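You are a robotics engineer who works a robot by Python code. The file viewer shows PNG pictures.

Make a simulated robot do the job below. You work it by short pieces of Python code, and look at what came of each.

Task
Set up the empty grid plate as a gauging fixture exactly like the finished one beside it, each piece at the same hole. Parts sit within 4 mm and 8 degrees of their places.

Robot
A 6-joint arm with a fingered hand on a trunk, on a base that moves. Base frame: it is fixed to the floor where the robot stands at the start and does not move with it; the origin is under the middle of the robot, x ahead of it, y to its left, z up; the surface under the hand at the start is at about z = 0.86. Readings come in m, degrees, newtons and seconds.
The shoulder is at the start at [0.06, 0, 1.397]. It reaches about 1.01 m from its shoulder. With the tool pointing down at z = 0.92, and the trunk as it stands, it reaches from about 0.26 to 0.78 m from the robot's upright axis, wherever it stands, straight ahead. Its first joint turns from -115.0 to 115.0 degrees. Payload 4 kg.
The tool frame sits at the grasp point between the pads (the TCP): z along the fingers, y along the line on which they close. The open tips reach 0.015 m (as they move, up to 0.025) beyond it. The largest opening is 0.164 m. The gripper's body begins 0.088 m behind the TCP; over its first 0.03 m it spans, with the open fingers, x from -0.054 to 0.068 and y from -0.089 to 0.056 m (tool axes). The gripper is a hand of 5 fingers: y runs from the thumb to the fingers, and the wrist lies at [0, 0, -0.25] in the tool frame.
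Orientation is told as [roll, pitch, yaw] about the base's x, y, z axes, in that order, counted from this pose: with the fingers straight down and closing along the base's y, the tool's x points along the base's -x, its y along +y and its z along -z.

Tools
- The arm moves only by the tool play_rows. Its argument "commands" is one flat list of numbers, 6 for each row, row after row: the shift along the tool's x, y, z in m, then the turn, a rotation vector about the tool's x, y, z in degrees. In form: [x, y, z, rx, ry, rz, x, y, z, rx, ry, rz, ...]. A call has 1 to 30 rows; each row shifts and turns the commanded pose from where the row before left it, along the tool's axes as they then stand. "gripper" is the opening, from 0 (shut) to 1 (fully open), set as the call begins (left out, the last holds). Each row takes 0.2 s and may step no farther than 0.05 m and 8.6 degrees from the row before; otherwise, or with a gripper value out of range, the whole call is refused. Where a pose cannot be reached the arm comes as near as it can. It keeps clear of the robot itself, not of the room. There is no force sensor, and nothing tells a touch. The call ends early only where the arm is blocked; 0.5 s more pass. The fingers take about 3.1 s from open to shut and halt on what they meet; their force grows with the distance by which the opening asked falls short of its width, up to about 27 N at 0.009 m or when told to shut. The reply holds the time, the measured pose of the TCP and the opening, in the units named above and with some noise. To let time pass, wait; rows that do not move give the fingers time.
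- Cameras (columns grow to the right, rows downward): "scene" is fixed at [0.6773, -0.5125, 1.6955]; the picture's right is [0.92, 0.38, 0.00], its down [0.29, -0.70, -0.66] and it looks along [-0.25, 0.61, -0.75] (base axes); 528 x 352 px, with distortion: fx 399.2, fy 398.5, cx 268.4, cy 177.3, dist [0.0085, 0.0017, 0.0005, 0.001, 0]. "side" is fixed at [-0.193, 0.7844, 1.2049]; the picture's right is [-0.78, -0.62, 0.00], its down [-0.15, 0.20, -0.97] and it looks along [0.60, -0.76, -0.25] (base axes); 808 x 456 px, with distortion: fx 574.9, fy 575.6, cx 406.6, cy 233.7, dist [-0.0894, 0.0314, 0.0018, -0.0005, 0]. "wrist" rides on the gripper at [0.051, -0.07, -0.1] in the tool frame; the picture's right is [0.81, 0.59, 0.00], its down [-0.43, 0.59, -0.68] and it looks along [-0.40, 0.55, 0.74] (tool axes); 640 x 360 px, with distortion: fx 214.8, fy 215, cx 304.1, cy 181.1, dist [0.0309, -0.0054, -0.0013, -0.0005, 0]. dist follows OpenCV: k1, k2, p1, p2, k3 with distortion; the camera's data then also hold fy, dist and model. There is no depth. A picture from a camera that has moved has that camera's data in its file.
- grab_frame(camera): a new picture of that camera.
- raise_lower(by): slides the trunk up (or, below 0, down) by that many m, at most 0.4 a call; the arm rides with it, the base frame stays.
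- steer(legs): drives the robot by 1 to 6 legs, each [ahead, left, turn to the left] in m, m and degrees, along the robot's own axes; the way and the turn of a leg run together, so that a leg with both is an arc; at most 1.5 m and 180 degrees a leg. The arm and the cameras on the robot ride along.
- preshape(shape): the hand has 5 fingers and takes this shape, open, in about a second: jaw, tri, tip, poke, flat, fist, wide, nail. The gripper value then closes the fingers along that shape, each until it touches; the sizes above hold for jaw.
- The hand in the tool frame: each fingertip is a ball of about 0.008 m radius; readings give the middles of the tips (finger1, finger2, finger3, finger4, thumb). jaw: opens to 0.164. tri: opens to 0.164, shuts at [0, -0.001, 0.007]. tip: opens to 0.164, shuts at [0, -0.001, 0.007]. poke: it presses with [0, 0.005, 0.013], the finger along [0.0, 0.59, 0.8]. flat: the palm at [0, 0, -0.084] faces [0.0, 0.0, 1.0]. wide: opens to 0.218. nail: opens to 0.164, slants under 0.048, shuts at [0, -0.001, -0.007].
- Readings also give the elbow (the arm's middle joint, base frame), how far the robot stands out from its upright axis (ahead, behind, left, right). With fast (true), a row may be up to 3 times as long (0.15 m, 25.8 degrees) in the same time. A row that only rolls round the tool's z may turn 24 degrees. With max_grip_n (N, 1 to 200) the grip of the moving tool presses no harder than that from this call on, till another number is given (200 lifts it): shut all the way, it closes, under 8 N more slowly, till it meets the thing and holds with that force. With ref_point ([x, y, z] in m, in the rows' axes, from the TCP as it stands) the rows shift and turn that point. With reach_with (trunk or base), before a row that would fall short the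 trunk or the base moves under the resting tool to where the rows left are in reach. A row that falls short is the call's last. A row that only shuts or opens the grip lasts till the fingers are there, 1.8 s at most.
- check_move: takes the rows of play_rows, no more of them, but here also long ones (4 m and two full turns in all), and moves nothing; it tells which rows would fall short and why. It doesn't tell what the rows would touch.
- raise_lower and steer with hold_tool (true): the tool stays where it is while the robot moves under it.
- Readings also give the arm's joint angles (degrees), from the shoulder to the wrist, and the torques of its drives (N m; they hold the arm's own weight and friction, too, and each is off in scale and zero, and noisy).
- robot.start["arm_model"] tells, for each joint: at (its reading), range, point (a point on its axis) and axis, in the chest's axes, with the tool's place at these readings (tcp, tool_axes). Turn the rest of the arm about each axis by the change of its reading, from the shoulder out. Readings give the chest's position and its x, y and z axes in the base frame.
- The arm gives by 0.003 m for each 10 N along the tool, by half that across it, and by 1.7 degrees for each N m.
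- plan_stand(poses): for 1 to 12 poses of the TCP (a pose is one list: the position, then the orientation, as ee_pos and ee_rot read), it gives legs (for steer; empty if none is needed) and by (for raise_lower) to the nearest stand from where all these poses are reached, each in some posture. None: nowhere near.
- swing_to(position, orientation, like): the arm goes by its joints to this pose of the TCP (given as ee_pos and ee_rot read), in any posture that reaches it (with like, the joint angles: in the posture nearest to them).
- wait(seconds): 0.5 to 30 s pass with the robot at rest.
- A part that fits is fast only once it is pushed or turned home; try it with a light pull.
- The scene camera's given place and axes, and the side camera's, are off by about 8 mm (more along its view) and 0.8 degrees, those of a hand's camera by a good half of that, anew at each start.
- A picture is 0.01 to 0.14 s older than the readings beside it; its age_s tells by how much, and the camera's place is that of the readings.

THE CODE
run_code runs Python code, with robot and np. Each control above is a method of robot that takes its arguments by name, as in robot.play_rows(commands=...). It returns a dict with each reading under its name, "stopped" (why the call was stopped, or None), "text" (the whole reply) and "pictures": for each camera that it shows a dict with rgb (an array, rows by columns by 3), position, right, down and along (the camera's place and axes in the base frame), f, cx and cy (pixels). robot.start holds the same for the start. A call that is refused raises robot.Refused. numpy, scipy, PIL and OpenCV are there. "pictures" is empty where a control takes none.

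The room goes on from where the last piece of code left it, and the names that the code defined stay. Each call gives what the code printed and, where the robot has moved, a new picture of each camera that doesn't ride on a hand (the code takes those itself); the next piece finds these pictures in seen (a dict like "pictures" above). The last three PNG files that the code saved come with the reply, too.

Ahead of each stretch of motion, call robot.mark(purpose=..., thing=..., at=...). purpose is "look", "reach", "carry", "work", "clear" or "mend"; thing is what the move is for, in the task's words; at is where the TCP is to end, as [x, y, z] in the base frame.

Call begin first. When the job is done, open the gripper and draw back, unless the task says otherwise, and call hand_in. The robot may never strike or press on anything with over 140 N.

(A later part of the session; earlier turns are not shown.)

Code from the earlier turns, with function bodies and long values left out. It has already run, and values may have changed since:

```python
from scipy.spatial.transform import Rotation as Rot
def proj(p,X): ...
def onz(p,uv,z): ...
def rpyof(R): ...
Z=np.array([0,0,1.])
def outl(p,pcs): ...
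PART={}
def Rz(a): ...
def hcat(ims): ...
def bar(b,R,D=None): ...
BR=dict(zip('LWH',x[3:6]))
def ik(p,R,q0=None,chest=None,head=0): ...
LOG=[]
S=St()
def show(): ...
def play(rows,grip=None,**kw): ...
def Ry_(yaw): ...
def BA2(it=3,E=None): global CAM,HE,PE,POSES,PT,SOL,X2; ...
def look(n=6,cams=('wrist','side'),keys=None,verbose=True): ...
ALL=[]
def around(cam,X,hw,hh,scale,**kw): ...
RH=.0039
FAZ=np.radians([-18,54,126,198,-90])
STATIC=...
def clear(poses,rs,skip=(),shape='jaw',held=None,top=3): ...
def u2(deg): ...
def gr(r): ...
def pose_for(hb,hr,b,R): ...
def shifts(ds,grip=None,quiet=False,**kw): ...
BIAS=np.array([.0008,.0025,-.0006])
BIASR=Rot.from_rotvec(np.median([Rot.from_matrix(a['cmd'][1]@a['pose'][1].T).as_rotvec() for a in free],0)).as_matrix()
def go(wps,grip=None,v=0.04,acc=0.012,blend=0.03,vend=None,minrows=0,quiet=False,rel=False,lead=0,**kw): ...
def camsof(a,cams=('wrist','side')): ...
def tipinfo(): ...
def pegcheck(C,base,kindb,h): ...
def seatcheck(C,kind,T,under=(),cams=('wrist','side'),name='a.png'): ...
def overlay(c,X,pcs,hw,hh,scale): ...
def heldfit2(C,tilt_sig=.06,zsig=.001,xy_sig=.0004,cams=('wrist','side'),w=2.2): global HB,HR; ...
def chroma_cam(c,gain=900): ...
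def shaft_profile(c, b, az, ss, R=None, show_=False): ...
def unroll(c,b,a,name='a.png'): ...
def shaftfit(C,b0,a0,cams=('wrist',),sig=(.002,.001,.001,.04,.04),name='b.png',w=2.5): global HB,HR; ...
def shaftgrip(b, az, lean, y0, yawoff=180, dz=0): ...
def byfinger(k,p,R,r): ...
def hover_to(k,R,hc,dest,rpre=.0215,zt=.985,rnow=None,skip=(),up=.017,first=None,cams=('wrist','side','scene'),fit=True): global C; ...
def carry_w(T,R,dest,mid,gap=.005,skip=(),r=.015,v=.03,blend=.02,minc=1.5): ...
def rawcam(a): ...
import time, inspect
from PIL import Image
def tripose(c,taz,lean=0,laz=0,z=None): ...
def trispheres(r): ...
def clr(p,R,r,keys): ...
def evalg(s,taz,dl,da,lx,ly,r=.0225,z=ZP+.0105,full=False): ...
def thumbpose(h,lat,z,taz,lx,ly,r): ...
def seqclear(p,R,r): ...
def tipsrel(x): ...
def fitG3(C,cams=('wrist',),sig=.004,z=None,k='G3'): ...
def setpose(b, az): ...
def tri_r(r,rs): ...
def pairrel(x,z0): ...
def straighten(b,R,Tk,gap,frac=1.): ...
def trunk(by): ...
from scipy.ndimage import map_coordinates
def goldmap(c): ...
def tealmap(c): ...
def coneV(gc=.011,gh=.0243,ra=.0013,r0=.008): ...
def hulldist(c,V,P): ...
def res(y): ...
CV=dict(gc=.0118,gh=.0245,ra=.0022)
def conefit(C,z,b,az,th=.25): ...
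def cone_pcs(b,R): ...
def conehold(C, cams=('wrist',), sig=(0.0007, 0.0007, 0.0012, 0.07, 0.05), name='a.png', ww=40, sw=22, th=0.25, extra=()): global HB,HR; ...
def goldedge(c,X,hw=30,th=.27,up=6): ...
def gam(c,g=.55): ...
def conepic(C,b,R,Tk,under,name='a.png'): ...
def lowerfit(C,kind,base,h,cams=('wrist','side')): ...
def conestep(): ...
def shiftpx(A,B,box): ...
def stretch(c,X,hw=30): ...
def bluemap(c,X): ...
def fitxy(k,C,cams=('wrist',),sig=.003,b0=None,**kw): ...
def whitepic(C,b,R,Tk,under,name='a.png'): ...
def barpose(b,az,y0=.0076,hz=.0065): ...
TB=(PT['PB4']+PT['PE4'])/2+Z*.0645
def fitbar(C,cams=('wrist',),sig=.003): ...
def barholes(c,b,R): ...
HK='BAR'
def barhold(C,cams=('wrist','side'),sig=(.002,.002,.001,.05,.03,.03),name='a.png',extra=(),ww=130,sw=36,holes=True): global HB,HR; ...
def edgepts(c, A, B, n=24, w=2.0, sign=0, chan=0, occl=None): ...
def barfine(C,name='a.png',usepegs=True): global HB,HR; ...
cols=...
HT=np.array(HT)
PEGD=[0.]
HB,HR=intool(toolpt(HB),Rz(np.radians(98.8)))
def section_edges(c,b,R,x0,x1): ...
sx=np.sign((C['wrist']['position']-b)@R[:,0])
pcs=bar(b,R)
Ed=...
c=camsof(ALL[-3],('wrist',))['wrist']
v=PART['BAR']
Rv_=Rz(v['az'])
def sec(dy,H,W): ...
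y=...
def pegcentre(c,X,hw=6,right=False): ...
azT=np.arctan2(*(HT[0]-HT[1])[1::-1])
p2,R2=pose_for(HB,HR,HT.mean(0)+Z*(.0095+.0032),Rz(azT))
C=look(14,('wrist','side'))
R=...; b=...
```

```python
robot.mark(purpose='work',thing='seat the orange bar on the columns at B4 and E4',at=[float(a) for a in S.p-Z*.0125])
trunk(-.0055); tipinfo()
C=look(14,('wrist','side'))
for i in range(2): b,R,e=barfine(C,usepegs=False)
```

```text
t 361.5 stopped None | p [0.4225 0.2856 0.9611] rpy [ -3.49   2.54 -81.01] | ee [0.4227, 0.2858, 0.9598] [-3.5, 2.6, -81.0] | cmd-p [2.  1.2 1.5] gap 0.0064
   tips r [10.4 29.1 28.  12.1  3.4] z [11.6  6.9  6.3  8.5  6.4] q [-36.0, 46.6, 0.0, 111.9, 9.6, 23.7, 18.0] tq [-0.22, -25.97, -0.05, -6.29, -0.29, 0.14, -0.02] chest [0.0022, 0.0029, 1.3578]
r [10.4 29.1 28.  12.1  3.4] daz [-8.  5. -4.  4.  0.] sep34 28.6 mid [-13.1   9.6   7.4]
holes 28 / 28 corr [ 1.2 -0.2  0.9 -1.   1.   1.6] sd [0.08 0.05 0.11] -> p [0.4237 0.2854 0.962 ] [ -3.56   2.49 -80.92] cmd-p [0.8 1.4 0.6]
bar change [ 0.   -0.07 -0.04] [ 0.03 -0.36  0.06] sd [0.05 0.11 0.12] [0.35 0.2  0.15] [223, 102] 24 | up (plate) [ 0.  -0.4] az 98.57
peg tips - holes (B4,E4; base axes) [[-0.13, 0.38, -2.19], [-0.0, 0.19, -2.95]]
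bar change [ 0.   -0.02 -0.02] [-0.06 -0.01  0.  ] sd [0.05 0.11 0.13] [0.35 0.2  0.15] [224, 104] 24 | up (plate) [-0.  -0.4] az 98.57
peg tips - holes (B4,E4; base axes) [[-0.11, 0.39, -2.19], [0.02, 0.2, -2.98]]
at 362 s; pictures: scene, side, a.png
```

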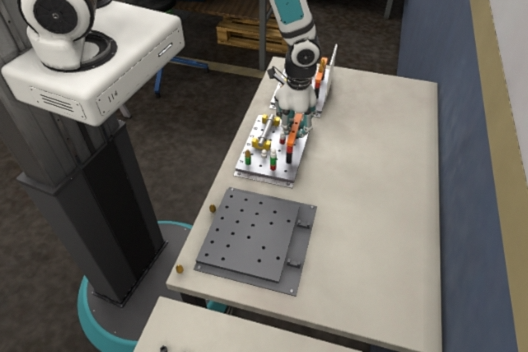

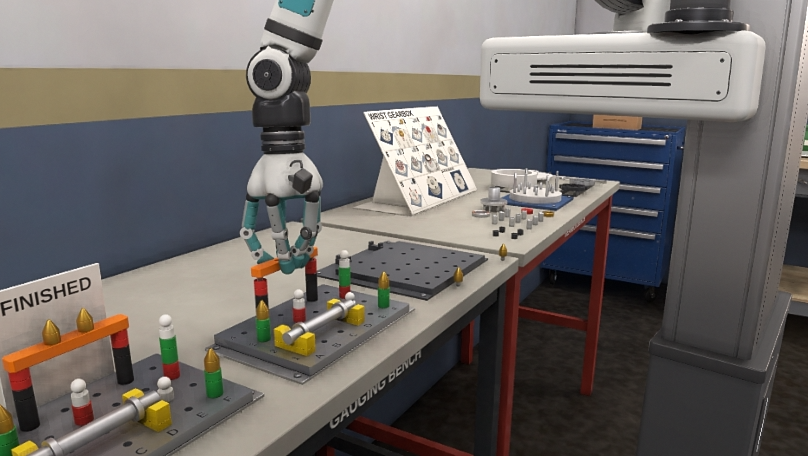

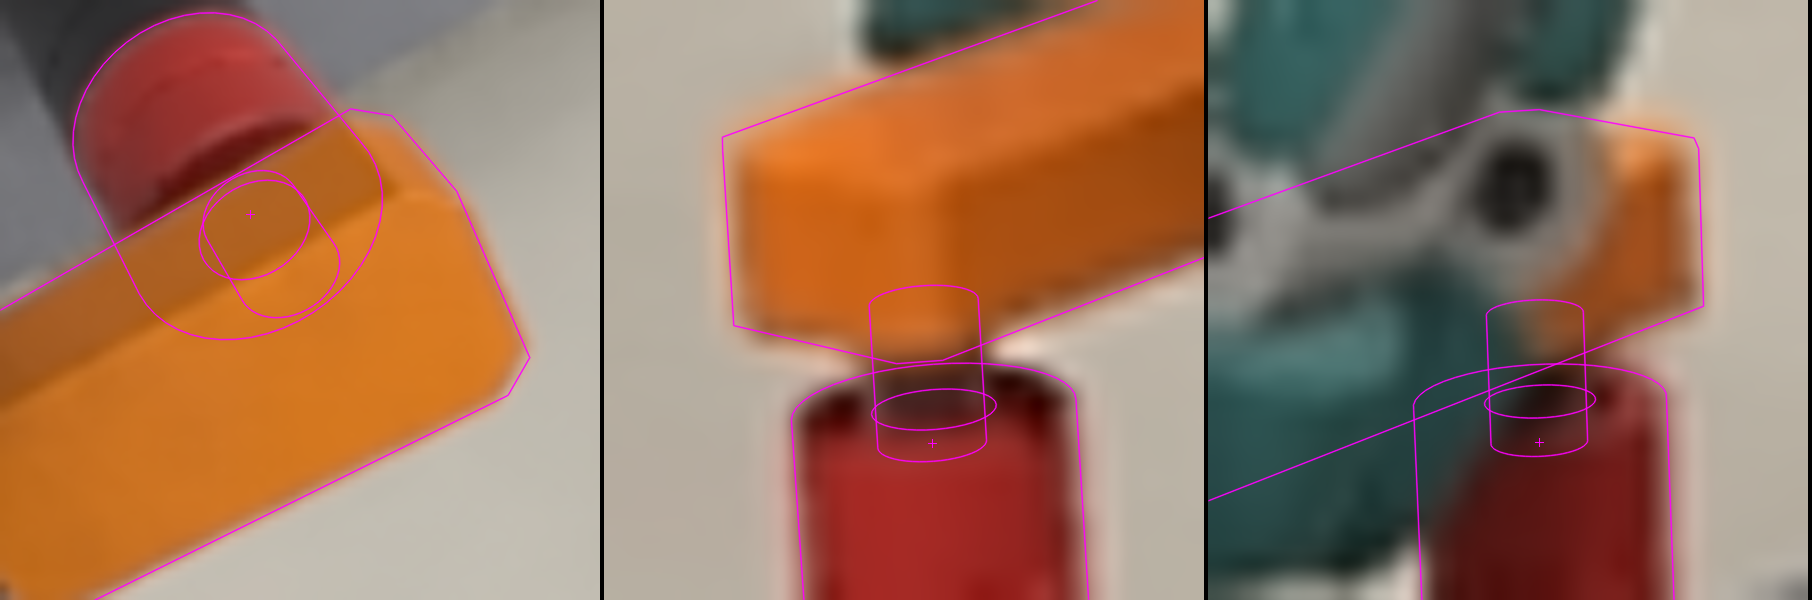

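```python
shifts([[0,0,-.0035],[0,0,-.0032]]); tipinfo()
C=look(14,('wrist','side'))
for i in range(2): b,R,e=barfine(C,usepegs=False)
```

```text
t 362.4 stopped None | p [0.4235 0.2857 0.9555] rpy [ -3.49   2.54 -80.99] | ee [0.4238, 0.2857, 0.9552] [-3.5, 2.6, -81.0] | cmd-p [1.  1.2 0.4] gap 0.0064
   tips r [10.4 29.1 28.  12.1  3.4] z [11.6  6.9  6.3  8.5  6.4] q [-35.9, 47.5, 0.0, 111.4, 9.8, 23.2, 17.7] tq [-0.88, -26.98, 0.23, -5.6, -0.39, 0.14, 0.1] chest [0.0022, 0.0029, 1.3579]
r [10.4 29.1 28.  12.1  3.4] daz [-8.  5. -4.  4.  0.] sep34 28.6 mid [-13.1   9.6   7.4]
holes 27 / 27 corr [ 0.6 -0.6  0.5 -1.1  0.6  1.4] sd [0.07 0.05 0.1 ] -> p [0.4241 0.2851 0.956 ] [ -3.53   2.49 -80.91] cmd-p [ 0.4  1.8 -0.1]
bar change [0.08 0.04 0.07] [-0.16  0.26  0.08] sd [0.05 0.12 0.13] [0.37 0.24 0.18] [196, 80] 24 | up (plate) [-0.2 -0.2] az 98.65
peg tips - holes (B4,E4; base axes) [[0.19, 0.09, -8.39], [0.48, -0.08, -8.67]]
bar change [-0.  0.  0.] [ 0.03  0.   -0.  ] sd [0.05 0.12 0.14] [0.37 0.24 0.18] [197, 80] 24 | up (plate) [-0.2 -0.1] az 98.65
peg tips - holes (B4,E4; base axes) [[0.18, 0.09, -8.39], [0.47, -0.08, -8.66]]
at 362 s; pictures: scene, side, a.png
```

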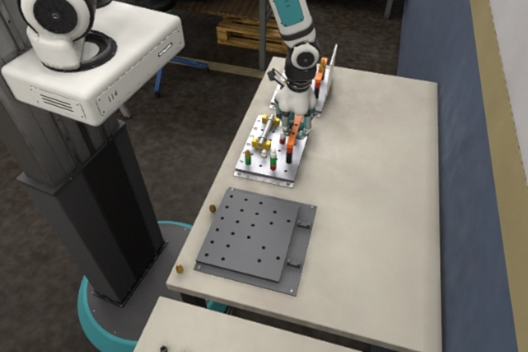

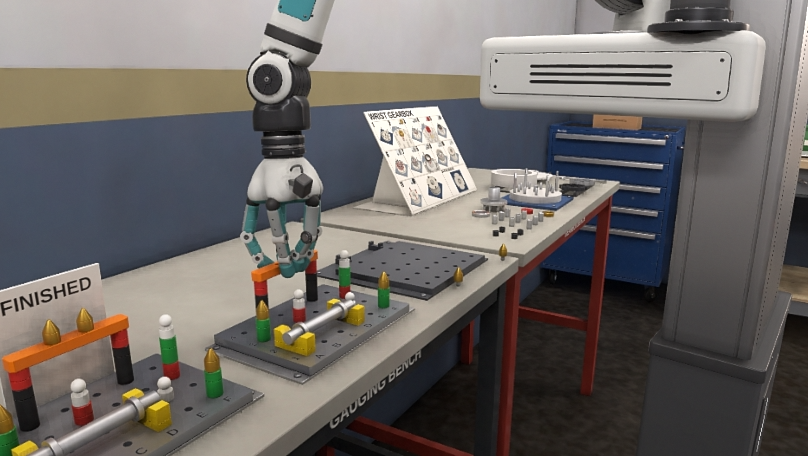

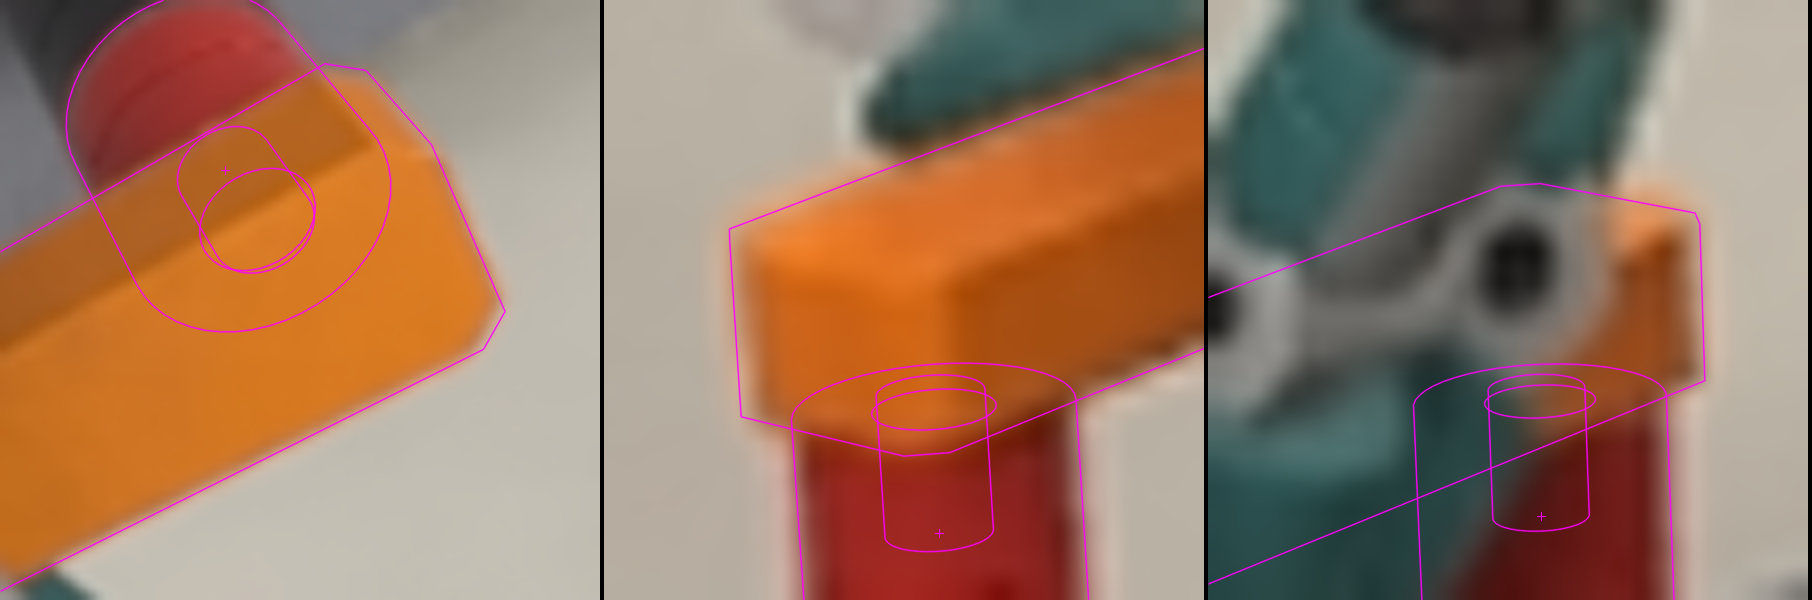

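```python
for i,l in enumerate(LOG[:-1]):
    r_=np.hypot(*l['tips'][:,:2].T)*1000; r2=np.hypot(*LOG[i+1]['tips'][:,:2].T)*1000
    if r_[1]-r_[4]>6 and r_[0]<60 and LOG[i+1]['g']>l['g']:
        for l2 in LOG[i-1:i+3]: print(l2['t'],'g',round(l2['g'],3),(np.hypot(*l2['tips'][:,:2].T)*1000).round(1),(l2['cp']*1000).round(1),((l2['cp']-l2['ee'])*1000).round(1))
        print()
```

```text
205.3 g 0.0 [ 9.3 26.7 24.9 10.5  2.5] [329.7 310.6 917.3] [ 1.5  0.3 -0.5]
206.3 g 0.0 [ 9.3 26.7 24.9 10.5  2.5] [330.7 309.7 903.4] [ 2.6  1.4 -1.7]
209.2 g 0.309 [33.6 39.3 37.3 33.1 32.8] [330.7 309.8 908.4] [ 2.6  0.9 -1. ]
211.3 g 0.309 [33.6 33.  33.7 33.1 32.8] [330.7 309.8 908.4] [   3.1    0.7 -123.4]
at 362 s; pictures: none, as the robot has not moved
```

```python
shifts([[0,0,-.001]],quiet=True)
robot.mark(purpose='clear',thing='orange bar',at=[float(a) for a in S.p+Z*.04])
play([0.]*6,grip=gr(.041)); show(); tipinfo()
C=look(14,('wrist','side'))
b,R=barhold(C,sig=(.001,.001,.001,.02,.01,.01),extra=cols,sw=44); print(((b-HT.mean(0))*1000).round(2),((b-TB)*1000).round(2))
```

```text
t 365.0 stopped None | p [0.4238 0.2848 0.9543] rpy [ -3.44   2.55 -80.98] | ee [0.4241, 0.2851, 0.9534] [-3.5, 2.6, -80.9] | cmd-p [0.7 2.1 0.6] gap 0.0722
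   tips r [41.1 55.3 55.8 40.9 40.9] z [6.3 6.9 6.4 6.8 7.3] q [-35.9, 47.7, 0.0, 111.4, 9.8, 23.1, 17.6] tq [-0.43, -26.31, -0.14, -5.46, -0.33, 0.29, 0.07] chest [0.0022, 0.0028, 1.3579]
r [41.1 55.3 55.8 40.9 40.9] daz [-0.  0. -0. -0.  1.] sep34 57.8 mid [-35.8  16.4   6.6]
holes 17 / 17 corr [ 0.7  0.1  0.7 -1.2  1.1  1.3] sd [0.11 0.05 0.12] -> p [0.4245 0.2849 0.955 ] [ -3.52   2.5  -80.91] cmd-p [-0.   2.  -0.1]
bar change [0.08 0.35 0.53] [ 0.39  0.21 -0.28] sd [0.11 0.13 0.16] [0.53 0.15 0.13] [402, 95] [True, True] | in tool [-2.4 10.3 12.3] up [0.003 0.001 1.   ] az 98.38
[ 0.31 -0.22  0.51] [ 0.58 -0.33  0.51]
at 365 s; pictures: scene, side, a.png
```

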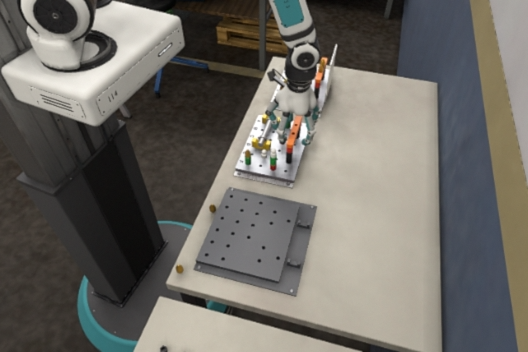

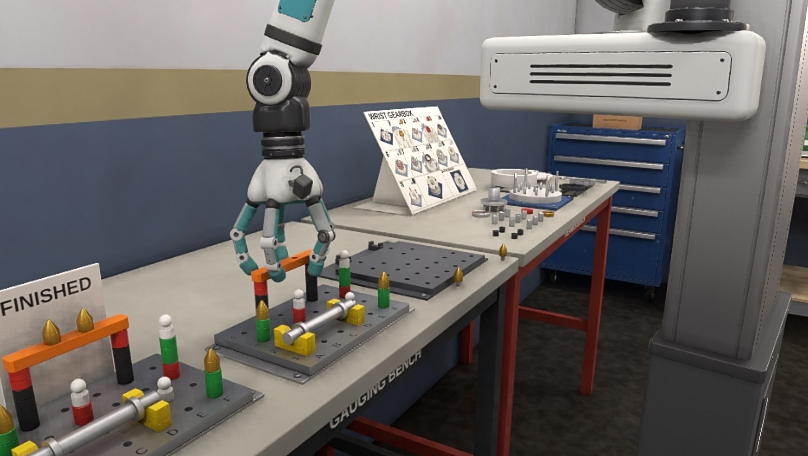

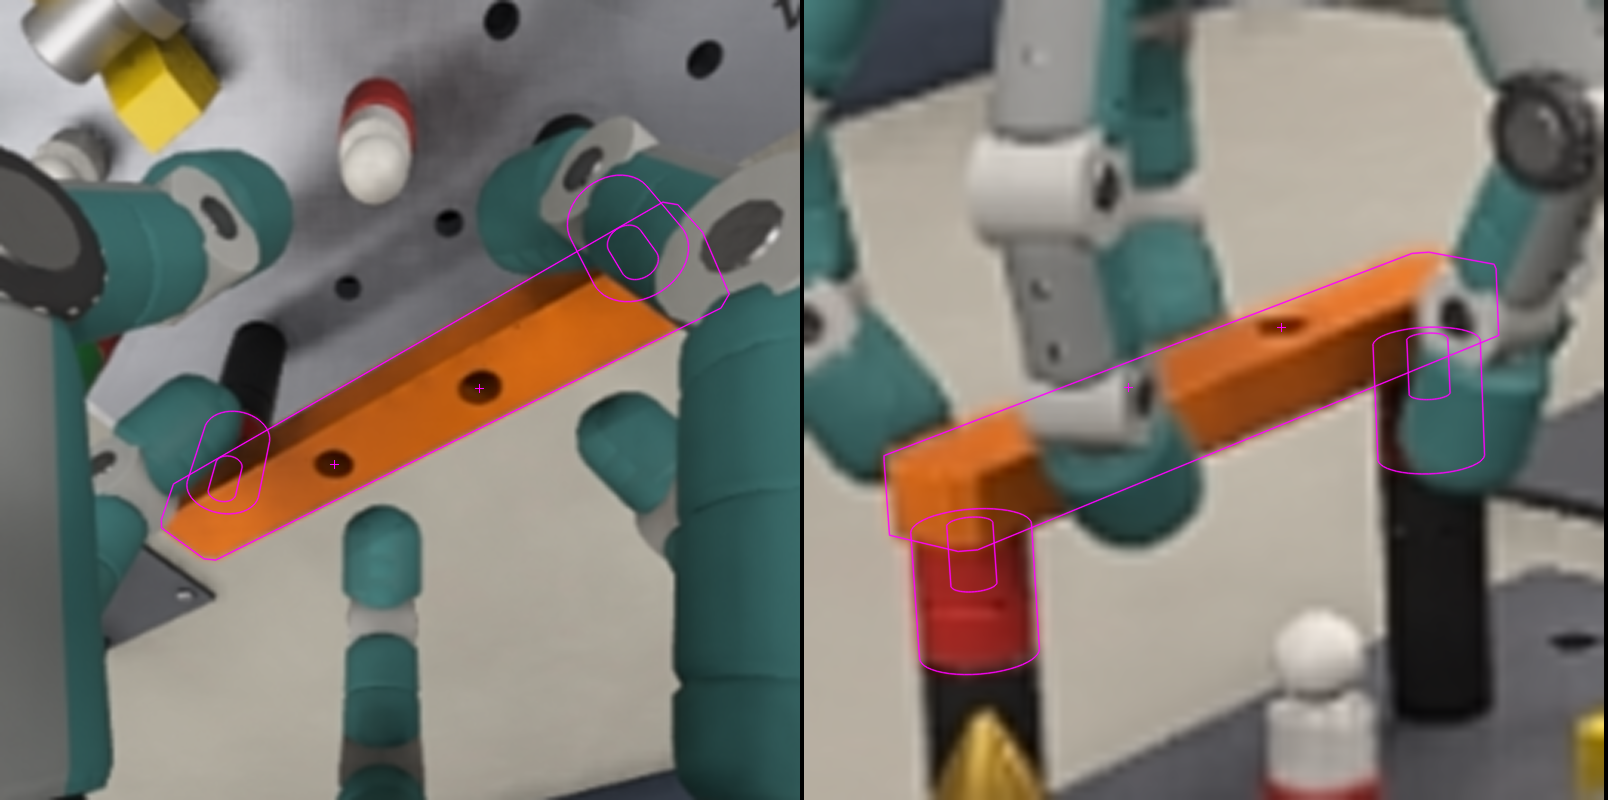

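```python
PART['BAR'].update(b=np.r_[b[:2],TB[2]],az=float(np.arctan2(R[1,0],R[0,0])),done=True)
ZB=TB[2]+.012
HBAR=np.array([onz(C['wrist'],np.array([h]),b[2]+BR['H'])[0] for h in barholes(C['wrist'],b,R)]); print(HBAR.round(4),np.linalg.norm(HBAR[0]-HBAR[1]),[(h-PT[k]).round(4) for h,k in zip(HBAR,('PC4','PD4'))])
def leanpose(bb,hc,yaw,lam,laz):
    R=Rot.from_rotvec(np.cross(Z,u2(laz))*np.radians(lam)).as_matrix()@Ry_(yaw); return bb+Z*hc-R@np.array([0,0,.0066]),R
c3=PART['C3']['b']
for lam,hc in ((8,.0132),(10,.0128),(12,.0124)):
    pg,Rg=leanpose(c3,hc,-82,lam,188); print(lam,pg.round(4),[clear([(pg,Rg)],r_,skip=['C3'],top=2) for r_ in(.021,.015)],byfinger('C3',pg,Rg,.021))
pg,Rg=leanpose(c3,.0128,-82,10,188)
ch=np.array(S.r['chest position'])
for up in (.04,.055,.07):
    q=np.array([0,50,130,0,-10,-8.]); print(up,[np.r_[ik(pg+Z*dz,Rg,q,chest=ch+Z*up)].round(1).tolist() for dz in (0,.03,.06)])
print(S.r['trunk travel left (down, up)'])
print([ (np.round(p_,3).tolist(), round(float(STATIC['bench'](np.array([np.r_[p_[:2],.8]]))[0])*1000)) for p_ in (c3,PART['C4']['b'])])
```

```text
[[0.4316 0.3025 0.9535]
 [0.4369 0.2668 0.9535]] 0.03609973583350862 [array([ 0.0005, -0.0003,  0.0766]), array([ 0.0007, -0.0003,  0.0766])]
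8 [0.3231 0.0004 0.8904] [[(0.1, 'tray', 'f2.2', 0), (9.7, 'bench', 'f5.2', 0)], [(-0.5, 'tray', 'f2.2', 0), (10.6, 'bench', 'f5.2', 0)]] [4.7, 4.8, 4.8, 4.7, 4.4]
10 [0.3228 0.0004 0.89  ] [[(0.3, 'tray', 'f2.2', 0), (8.6, 'bench', 'f5.2', 0)], [(-0.4, 'tray', 'f2.2', 0), (9.6, 'bench', 'f5.2', 0)]] [4.6, 4.8, 4.8, 4.6, 4.3]
12 [0.3226 0.0003 0.8896] [[(0.5, 'tray', 'f2.2', 0), (7.4, 'bench', 'f5.2', 0)], [(-0.4, 'tray', 'f2.2', 0), (8.7, 'bench', 'f5.2', 0)]] [4.6, 4.7, 4.7, 4.6, 4.1]
0.04 [[1.8, 62.5, 138.9, -3.3, -31.3, -6.9, 0.0], [1.8, 56.4, 142.7, -3.5, -29.1, -6.6, 0.0], [1.8, 50.0, 146.3, -3.8, -26.1, -6.2, 0.0]]
0.055 [[1.8, 65.3, 137.0, -3.2, -32.2, -7.0, 0.0], [1.8, 59.5, 140.9, -3.4, -30.3, -6.8, 0.0], [1.8, 53.3, 144.5, -3.6, -27.7, -6.4, 0.0]]
0.07 [[1.8, 68.1, 134.9, -3.1, -32.9, -7.1, 0.0], [1.8, 62.5, 138.9, -3.3, -31.3, -6.9, 0.0], [1.8, 56.4, 142.7, -3.5, -29.1, -6.6, 0.0]]
[-0.887, 0.103]
[([0.324, 0.001, 0.871], 31), ([0.337, -0.179, 0.871], 31)]
at 365 s; pictures: none, as the robot has not moved
```

```python
import inspect
names=['go','shifts','play','trunk','gr','Ry_','leanpose','pose_for','straighten','upright','rowsfor','dense','ikpath','ik','clear','yawscan','byfinger','heldspheres','grip_part','carry_to','carry_R','carry_w','release','hover_to','look','camsof','refit','fitxy','fit6','lowerfit','seatcheck','goldedge','coneV','cone_pcs','hulldist','conepic','conefit','pegcentre','barholes','holefit','shiftpx','apexpx','pair','pegview','around','gam','tipinfo','toolpt','intool']
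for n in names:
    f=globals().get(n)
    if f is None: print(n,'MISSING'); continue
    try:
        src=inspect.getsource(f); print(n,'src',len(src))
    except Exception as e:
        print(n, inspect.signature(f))
print(S)
print(PART)
print(list(STATIC.keys()) if hasattr(STATIC,'keys') else type(STATIC))
```

```text
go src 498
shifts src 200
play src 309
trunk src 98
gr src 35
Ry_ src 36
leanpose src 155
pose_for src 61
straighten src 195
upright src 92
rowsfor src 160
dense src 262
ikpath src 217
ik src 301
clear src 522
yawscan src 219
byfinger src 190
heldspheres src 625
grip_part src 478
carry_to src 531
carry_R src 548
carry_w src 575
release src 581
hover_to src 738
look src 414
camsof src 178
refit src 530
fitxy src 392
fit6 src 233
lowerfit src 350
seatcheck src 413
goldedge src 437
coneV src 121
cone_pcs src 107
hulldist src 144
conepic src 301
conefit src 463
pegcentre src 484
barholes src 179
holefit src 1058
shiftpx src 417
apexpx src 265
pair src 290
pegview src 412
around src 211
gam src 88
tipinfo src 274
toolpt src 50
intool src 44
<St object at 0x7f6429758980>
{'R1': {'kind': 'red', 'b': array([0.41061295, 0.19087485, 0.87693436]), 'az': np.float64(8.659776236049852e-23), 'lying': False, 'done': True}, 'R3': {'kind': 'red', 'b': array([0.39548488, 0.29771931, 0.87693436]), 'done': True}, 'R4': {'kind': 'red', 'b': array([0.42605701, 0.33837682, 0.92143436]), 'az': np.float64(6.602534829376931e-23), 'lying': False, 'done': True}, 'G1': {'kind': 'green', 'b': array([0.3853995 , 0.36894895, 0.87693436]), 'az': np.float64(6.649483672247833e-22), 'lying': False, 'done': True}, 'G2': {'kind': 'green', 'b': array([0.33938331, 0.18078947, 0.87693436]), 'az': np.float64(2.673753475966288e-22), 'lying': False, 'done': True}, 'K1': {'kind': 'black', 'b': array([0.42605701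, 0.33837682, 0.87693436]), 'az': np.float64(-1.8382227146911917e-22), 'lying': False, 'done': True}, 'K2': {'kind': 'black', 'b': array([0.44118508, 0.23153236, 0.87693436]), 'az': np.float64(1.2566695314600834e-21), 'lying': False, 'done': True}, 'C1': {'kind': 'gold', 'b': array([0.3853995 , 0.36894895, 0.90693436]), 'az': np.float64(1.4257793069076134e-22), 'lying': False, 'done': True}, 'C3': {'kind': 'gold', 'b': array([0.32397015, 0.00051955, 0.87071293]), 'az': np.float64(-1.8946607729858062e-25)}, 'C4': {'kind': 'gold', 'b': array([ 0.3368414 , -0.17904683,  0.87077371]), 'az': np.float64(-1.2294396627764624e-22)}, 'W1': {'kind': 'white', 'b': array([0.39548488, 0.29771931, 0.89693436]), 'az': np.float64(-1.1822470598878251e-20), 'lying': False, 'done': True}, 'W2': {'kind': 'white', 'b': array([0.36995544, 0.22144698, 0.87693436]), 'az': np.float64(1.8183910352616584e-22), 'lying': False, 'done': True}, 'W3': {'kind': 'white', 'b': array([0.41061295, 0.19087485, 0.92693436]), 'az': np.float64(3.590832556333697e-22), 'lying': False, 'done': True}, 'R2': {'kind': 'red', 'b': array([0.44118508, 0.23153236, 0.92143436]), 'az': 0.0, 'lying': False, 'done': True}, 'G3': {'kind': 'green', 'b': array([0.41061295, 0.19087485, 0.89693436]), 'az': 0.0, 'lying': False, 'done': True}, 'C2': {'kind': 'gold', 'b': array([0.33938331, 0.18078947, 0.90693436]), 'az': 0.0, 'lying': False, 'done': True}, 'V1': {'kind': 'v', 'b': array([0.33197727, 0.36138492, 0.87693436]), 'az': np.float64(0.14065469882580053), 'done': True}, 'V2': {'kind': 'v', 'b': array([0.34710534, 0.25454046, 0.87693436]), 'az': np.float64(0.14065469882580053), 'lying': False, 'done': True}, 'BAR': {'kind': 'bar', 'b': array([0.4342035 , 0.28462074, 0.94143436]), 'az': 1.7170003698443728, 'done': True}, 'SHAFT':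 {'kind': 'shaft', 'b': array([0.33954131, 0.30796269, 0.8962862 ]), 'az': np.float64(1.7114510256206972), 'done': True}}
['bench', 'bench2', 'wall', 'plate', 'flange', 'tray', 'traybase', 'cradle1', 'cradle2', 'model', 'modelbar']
at 365 s; pictures: none, as the robot has not moved
```

```python
print(S.p,S.R,S.cp,S.cR,S.r); print(np.array(S.tips))
print(LOG[-1]['text'] if isinstance(LOG[-1],dict) and 'text' in LOG[-1] else LOG[-1].keys())
print(HB,HR,HK,CV,FAZ,RH,HBAR,ZB)
for k,v in STATIC.items(): print(k, np.array(v).round(3).tolist() if np.array(v,dtype=object).size<40 else type(v))
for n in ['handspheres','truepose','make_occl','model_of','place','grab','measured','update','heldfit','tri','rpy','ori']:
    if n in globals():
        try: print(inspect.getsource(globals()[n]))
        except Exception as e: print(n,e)
```

```text
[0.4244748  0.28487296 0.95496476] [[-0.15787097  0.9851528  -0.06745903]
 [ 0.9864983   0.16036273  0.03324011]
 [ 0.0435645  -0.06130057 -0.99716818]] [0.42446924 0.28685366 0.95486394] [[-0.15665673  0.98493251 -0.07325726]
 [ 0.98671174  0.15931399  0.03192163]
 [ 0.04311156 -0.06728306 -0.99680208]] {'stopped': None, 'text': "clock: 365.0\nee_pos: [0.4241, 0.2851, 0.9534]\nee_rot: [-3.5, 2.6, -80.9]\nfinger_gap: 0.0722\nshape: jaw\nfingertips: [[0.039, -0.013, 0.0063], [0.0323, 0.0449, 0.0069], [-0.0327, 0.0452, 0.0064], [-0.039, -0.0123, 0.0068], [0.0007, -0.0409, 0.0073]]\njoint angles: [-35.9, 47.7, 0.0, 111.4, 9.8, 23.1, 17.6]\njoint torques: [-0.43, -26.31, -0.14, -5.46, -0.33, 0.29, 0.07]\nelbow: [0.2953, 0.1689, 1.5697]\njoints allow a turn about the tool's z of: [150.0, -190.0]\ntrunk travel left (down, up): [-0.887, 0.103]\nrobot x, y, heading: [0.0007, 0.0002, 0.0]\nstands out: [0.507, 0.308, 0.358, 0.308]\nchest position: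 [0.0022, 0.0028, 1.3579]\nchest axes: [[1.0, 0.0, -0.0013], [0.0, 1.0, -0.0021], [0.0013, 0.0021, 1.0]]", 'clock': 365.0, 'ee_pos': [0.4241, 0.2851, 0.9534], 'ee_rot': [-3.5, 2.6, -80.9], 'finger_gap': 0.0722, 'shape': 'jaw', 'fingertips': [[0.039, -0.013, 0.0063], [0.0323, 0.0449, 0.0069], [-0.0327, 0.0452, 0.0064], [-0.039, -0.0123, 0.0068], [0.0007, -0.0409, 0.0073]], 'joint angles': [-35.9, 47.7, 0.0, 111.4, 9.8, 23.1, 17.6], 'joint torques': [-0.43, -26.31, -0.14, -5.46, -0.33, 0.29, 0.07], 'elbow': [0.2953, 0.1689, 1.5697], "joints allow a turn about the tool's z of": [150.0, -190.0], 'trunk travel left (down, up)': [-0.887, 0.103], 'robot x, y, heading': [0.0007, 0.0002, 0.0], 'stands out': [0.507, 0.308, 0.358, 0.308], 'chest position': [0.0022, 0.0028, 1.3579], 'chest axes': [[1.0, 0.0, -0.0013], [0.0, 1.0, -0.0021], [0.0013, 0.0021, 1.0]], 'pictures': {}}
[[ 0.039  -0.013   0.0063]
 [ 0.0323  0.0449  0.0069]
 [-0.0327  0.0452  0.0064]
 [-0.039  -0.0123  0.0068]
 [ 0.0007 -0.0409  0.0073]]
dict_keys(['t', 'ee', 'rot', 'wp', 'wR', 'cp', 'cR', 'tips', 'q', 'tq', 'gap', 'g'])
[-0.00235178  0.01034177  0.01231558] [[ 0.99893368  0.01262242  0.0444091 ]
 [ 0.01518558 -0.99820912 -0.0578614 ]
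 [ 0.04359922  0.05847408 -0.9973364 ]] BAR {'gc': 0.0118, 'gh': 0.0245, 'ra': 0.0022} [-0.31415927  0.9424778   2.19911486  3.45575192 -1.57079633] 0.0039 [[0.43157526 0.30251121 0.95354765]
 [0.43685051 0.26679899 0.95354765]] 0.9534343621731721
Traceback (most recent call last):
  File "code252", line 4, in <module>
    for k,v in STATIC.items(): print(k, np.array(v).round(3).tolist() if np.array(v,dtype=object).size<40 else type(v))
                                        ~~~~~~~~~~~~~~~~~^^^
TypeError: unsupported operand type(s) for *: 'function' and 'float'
at 365 s; pictures: none, as the robot has not moved
```

```python
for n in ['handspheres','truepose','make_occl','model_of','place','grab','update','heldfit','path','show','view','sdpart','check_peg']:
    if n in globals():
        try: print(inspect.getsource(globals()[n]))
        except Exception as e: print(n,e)
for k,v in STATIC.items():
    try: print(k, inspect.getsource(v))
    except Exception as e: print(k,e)
print(BIAS,Rot.from_matrix(BIASR).as_rotvec())
C=look(6,('wrist','side','scene'))
Image.fromarray(np.clip(C['scene']['rgb'],0,255).astype(np.uint8)).resize((1584,1056),Image.BICUBIC).save('a.png')
Image.fromarray(np.clip(C['side']['rgb'],0,255).astype(np.uint8)).resize((1616,912),Image.BICUBIC).save('b.png')
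Image.fromarray(np.clip(C['wrist']['rgb'],0,255).astype(np.uint8)).resize((1600,900),Image.BICUBIC).save('c.png')
```

```text
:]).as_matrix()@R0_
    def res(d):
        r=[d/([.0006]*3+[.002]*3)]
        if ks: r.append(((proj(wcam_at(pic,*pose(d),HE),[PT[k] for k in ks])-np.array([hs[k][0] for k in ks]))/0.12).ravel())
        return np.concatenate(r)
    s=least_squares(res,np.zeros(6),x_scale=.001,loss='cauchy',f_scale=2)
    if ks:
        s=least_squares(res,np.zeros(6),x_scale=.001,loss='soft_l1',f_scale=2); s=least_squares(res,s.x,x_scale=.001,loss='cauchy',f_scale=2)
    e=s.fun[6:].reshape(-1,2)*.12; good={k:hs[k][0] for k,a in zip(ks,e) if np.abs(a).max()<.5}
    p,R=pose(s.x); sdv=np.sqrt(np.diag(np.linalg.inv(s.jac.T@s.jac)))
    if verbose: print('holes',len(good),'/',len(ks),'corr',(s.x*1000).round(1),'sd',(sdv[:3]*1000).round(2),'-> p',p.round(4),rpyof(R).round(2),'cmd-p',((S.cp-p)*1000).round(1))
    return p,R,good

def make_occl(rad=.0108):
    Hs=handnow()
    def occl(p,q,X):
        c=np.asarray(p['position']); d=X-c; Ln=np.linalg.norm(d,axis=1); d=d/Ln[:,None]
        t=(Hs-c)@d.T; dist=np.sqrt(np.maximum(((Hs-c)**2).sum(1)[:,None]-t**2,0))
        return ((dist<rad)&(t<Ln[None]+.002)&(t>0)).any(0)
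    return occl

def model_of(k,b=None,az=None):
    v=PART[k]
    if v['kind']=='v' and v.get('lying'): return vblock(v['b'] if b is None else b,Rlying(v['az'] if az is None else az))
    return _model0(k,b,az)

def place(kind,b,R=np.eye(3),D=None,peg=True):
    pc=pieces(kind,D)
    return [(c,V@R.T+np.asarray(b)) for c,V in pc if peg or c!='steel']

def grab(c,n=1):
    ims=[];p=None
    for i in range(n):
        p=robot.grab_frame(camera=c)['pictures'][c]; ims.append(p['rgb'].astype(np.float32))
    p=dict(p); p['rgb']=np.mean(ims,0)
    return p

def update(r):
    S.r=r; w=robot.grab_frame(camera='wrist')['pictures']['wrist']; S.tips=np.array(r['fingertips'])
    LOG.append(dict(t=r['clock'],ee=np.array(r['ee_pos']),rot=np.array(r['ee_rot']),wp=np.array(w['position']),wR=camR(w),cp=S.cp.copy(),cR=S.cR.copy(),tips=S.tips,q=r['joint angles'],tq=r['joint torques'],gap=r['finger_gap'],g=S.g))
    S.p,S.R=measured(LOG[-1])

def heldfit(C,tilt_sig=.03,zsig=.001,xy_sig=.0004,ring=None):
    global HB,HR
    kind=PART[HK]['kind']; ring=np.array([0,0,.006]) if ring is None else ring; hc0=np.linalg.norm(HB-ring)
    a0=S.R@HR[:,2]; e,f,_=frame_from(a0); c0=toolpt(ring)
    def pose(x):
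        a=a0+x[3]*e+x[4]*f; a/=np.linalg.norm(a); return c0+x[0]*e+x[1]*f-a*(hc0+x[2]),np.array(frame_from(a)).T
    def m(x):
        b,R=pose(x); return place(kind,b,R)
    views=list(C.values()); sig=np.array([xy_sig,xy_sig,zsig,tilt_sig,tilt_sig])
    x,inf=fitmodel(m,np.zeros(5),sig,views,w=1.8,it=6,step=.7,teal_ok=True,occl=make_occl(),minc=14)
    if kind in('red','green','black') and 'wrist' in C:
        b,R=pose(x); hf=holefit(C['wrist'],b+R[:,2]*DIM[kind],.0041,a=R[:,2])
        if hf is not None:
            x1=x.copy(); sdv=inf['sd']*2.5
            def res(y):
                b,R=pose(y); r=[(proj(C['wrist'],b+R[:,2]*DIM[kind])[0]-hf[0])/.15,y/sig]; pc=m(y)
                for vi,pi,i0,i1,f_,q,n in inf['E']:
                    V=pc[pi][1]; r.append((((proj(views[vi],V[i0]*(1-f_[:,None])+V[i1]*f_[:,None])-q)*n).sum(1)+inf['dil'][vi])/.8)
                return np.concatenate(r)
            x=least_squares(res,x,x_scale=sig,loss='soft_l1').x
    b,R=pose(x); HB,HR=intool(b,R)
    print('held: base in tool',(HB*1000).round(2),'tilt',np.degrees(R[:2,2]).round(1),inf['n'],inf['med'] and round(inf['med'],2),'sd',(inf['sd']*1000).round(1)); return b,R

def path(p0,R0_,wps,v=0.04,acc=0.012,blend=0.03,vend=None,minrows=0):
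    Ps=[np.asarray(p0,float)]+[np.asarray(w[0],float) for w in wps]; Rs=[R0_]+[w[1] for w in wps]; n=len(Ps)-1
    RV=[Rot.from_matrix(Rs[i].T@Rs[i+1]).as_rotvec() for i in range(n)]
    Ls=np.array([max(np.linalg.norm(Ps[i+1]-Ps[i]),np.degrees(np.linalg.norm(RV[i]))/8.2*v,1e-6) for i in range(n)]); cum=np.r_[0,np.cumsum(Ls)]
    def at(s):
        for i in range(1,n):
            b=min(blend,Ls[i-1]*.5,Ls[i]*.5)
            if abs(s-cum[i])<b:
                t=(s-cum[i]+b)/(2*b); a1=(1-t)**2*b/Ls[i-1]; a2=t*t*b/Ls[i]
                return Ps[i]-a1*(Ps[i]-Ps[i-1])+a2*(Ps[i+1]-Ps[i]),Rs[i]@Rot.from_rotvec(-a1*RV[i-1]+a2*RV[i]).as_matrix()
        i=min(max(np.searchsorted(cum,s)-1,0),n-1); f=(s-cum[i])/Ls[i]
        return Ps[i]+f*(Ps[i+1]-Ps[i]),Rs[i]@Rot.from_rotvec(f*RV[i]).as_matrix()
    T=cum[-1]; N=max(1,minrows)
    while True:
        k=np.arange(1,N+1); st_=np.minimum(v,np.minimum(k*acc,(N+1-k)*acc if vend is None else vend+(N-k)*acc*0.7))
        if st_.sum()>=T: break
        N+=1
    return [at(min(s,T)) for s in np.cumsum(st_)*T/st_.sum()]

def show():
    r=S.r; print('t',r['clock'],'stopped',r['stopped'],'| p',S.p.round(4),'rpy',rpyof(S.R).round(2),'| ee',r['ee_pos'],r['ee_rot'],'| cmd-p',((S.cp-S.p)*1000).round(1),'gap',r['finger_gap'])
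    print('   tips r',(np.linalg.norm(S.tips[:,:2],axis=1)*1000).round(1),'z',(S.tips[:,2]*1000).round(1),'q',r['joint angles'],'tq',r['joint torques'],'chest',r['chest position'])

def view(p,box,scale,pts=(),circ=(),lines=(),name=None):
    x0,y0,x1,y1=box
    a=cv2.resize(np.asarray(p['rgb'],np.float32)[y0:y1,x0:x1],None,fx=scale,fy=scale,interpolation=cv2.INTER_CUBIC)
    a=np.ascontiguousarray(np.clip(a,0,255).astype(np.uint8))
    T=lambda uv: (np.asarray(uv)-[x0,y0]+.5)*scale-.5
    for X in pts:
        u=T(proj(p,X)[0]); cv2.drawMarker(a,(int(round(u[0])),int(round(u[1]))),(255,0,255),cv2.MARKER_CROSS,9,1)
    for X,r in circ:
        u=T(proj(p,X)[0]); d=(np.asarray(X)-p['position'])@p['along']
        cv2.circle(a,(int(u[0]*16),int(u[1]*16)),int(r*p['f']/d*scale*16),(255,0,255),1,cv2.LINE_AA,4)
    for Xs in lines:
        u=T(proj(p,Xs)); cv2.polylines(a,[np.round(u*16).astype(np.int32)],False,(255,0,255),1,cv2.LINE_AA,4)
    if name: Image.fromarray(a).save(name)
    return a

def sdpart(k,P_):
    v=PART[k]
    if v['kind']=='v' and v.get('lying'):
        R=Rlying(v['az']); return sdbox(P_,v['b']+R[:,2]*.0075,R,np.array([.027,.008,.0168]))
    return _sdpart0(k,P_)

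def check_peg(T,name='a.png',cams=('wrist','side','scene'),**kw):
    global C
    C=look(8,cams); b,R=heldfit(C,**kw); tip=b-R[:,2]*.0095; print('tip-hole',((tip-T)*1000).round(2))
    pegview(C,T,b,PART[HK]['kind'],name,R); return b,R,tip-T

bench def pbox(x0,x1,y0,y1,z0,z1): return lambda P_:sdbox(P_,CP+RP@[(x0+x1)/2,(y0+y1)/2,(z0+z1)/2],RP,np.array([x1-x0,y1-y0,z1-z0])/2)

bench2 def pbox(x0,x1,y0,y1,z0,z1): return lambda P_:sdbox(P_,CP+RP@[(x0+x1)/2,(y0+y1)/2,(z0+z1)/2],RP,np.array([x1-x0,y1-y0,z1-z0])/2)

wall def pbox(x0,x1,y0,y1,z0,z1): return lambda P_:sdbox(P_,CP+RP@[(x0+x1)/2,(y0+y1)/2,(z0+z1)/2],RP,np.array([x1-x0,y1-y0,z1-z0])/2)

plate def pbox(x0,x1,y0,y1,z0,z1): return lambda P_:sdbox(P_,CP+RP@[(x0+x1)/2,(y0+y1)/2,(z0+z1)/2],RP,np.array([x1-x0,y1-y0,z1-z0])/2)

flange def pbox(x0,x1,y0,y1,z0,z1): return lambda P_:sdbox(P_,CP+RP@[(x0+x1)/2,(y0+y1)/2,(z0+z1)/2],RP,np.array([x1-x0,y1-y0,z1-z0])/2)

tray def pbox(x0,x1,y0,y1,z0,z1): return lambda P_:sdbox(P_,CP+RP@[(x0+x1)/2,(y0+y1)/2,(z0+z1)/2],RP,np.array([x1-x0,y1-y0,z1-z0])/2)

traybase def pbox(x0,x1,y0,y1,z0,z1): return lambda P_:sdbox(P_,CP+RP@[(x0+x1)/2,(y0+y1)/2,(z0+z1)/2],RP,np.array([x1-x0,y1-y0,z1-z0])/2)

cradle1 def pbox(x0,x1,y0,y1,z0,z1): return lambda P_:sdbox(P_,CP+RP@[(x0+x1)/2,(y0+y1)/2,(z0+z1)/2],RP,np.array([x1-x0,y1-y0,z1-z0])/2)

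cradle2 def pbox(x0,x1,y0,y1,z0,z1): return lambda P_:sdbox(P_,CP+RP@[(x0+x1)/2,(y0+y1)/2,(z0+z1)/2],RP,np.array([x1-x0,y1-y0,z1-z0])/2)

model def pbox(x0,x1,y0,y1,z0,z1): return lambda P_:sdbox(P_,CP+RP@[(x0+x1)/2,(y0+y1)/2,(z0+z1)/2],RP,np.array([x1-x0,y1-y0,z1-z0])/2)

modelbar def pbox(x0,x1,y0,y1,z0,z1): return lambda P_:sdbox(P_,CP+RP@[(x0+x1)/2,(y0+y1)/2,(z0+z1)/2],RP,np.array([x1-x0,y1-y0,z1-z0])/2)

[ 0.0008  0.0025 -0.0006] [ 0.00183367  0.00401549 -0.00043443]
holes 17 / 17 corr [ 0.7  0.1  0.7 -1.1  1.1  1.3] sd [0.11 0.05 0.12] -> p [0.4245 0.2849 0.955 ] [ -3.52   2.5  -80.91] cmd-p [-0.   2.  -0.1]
at 365 s; pictures: a.png, b.png, c.png
```

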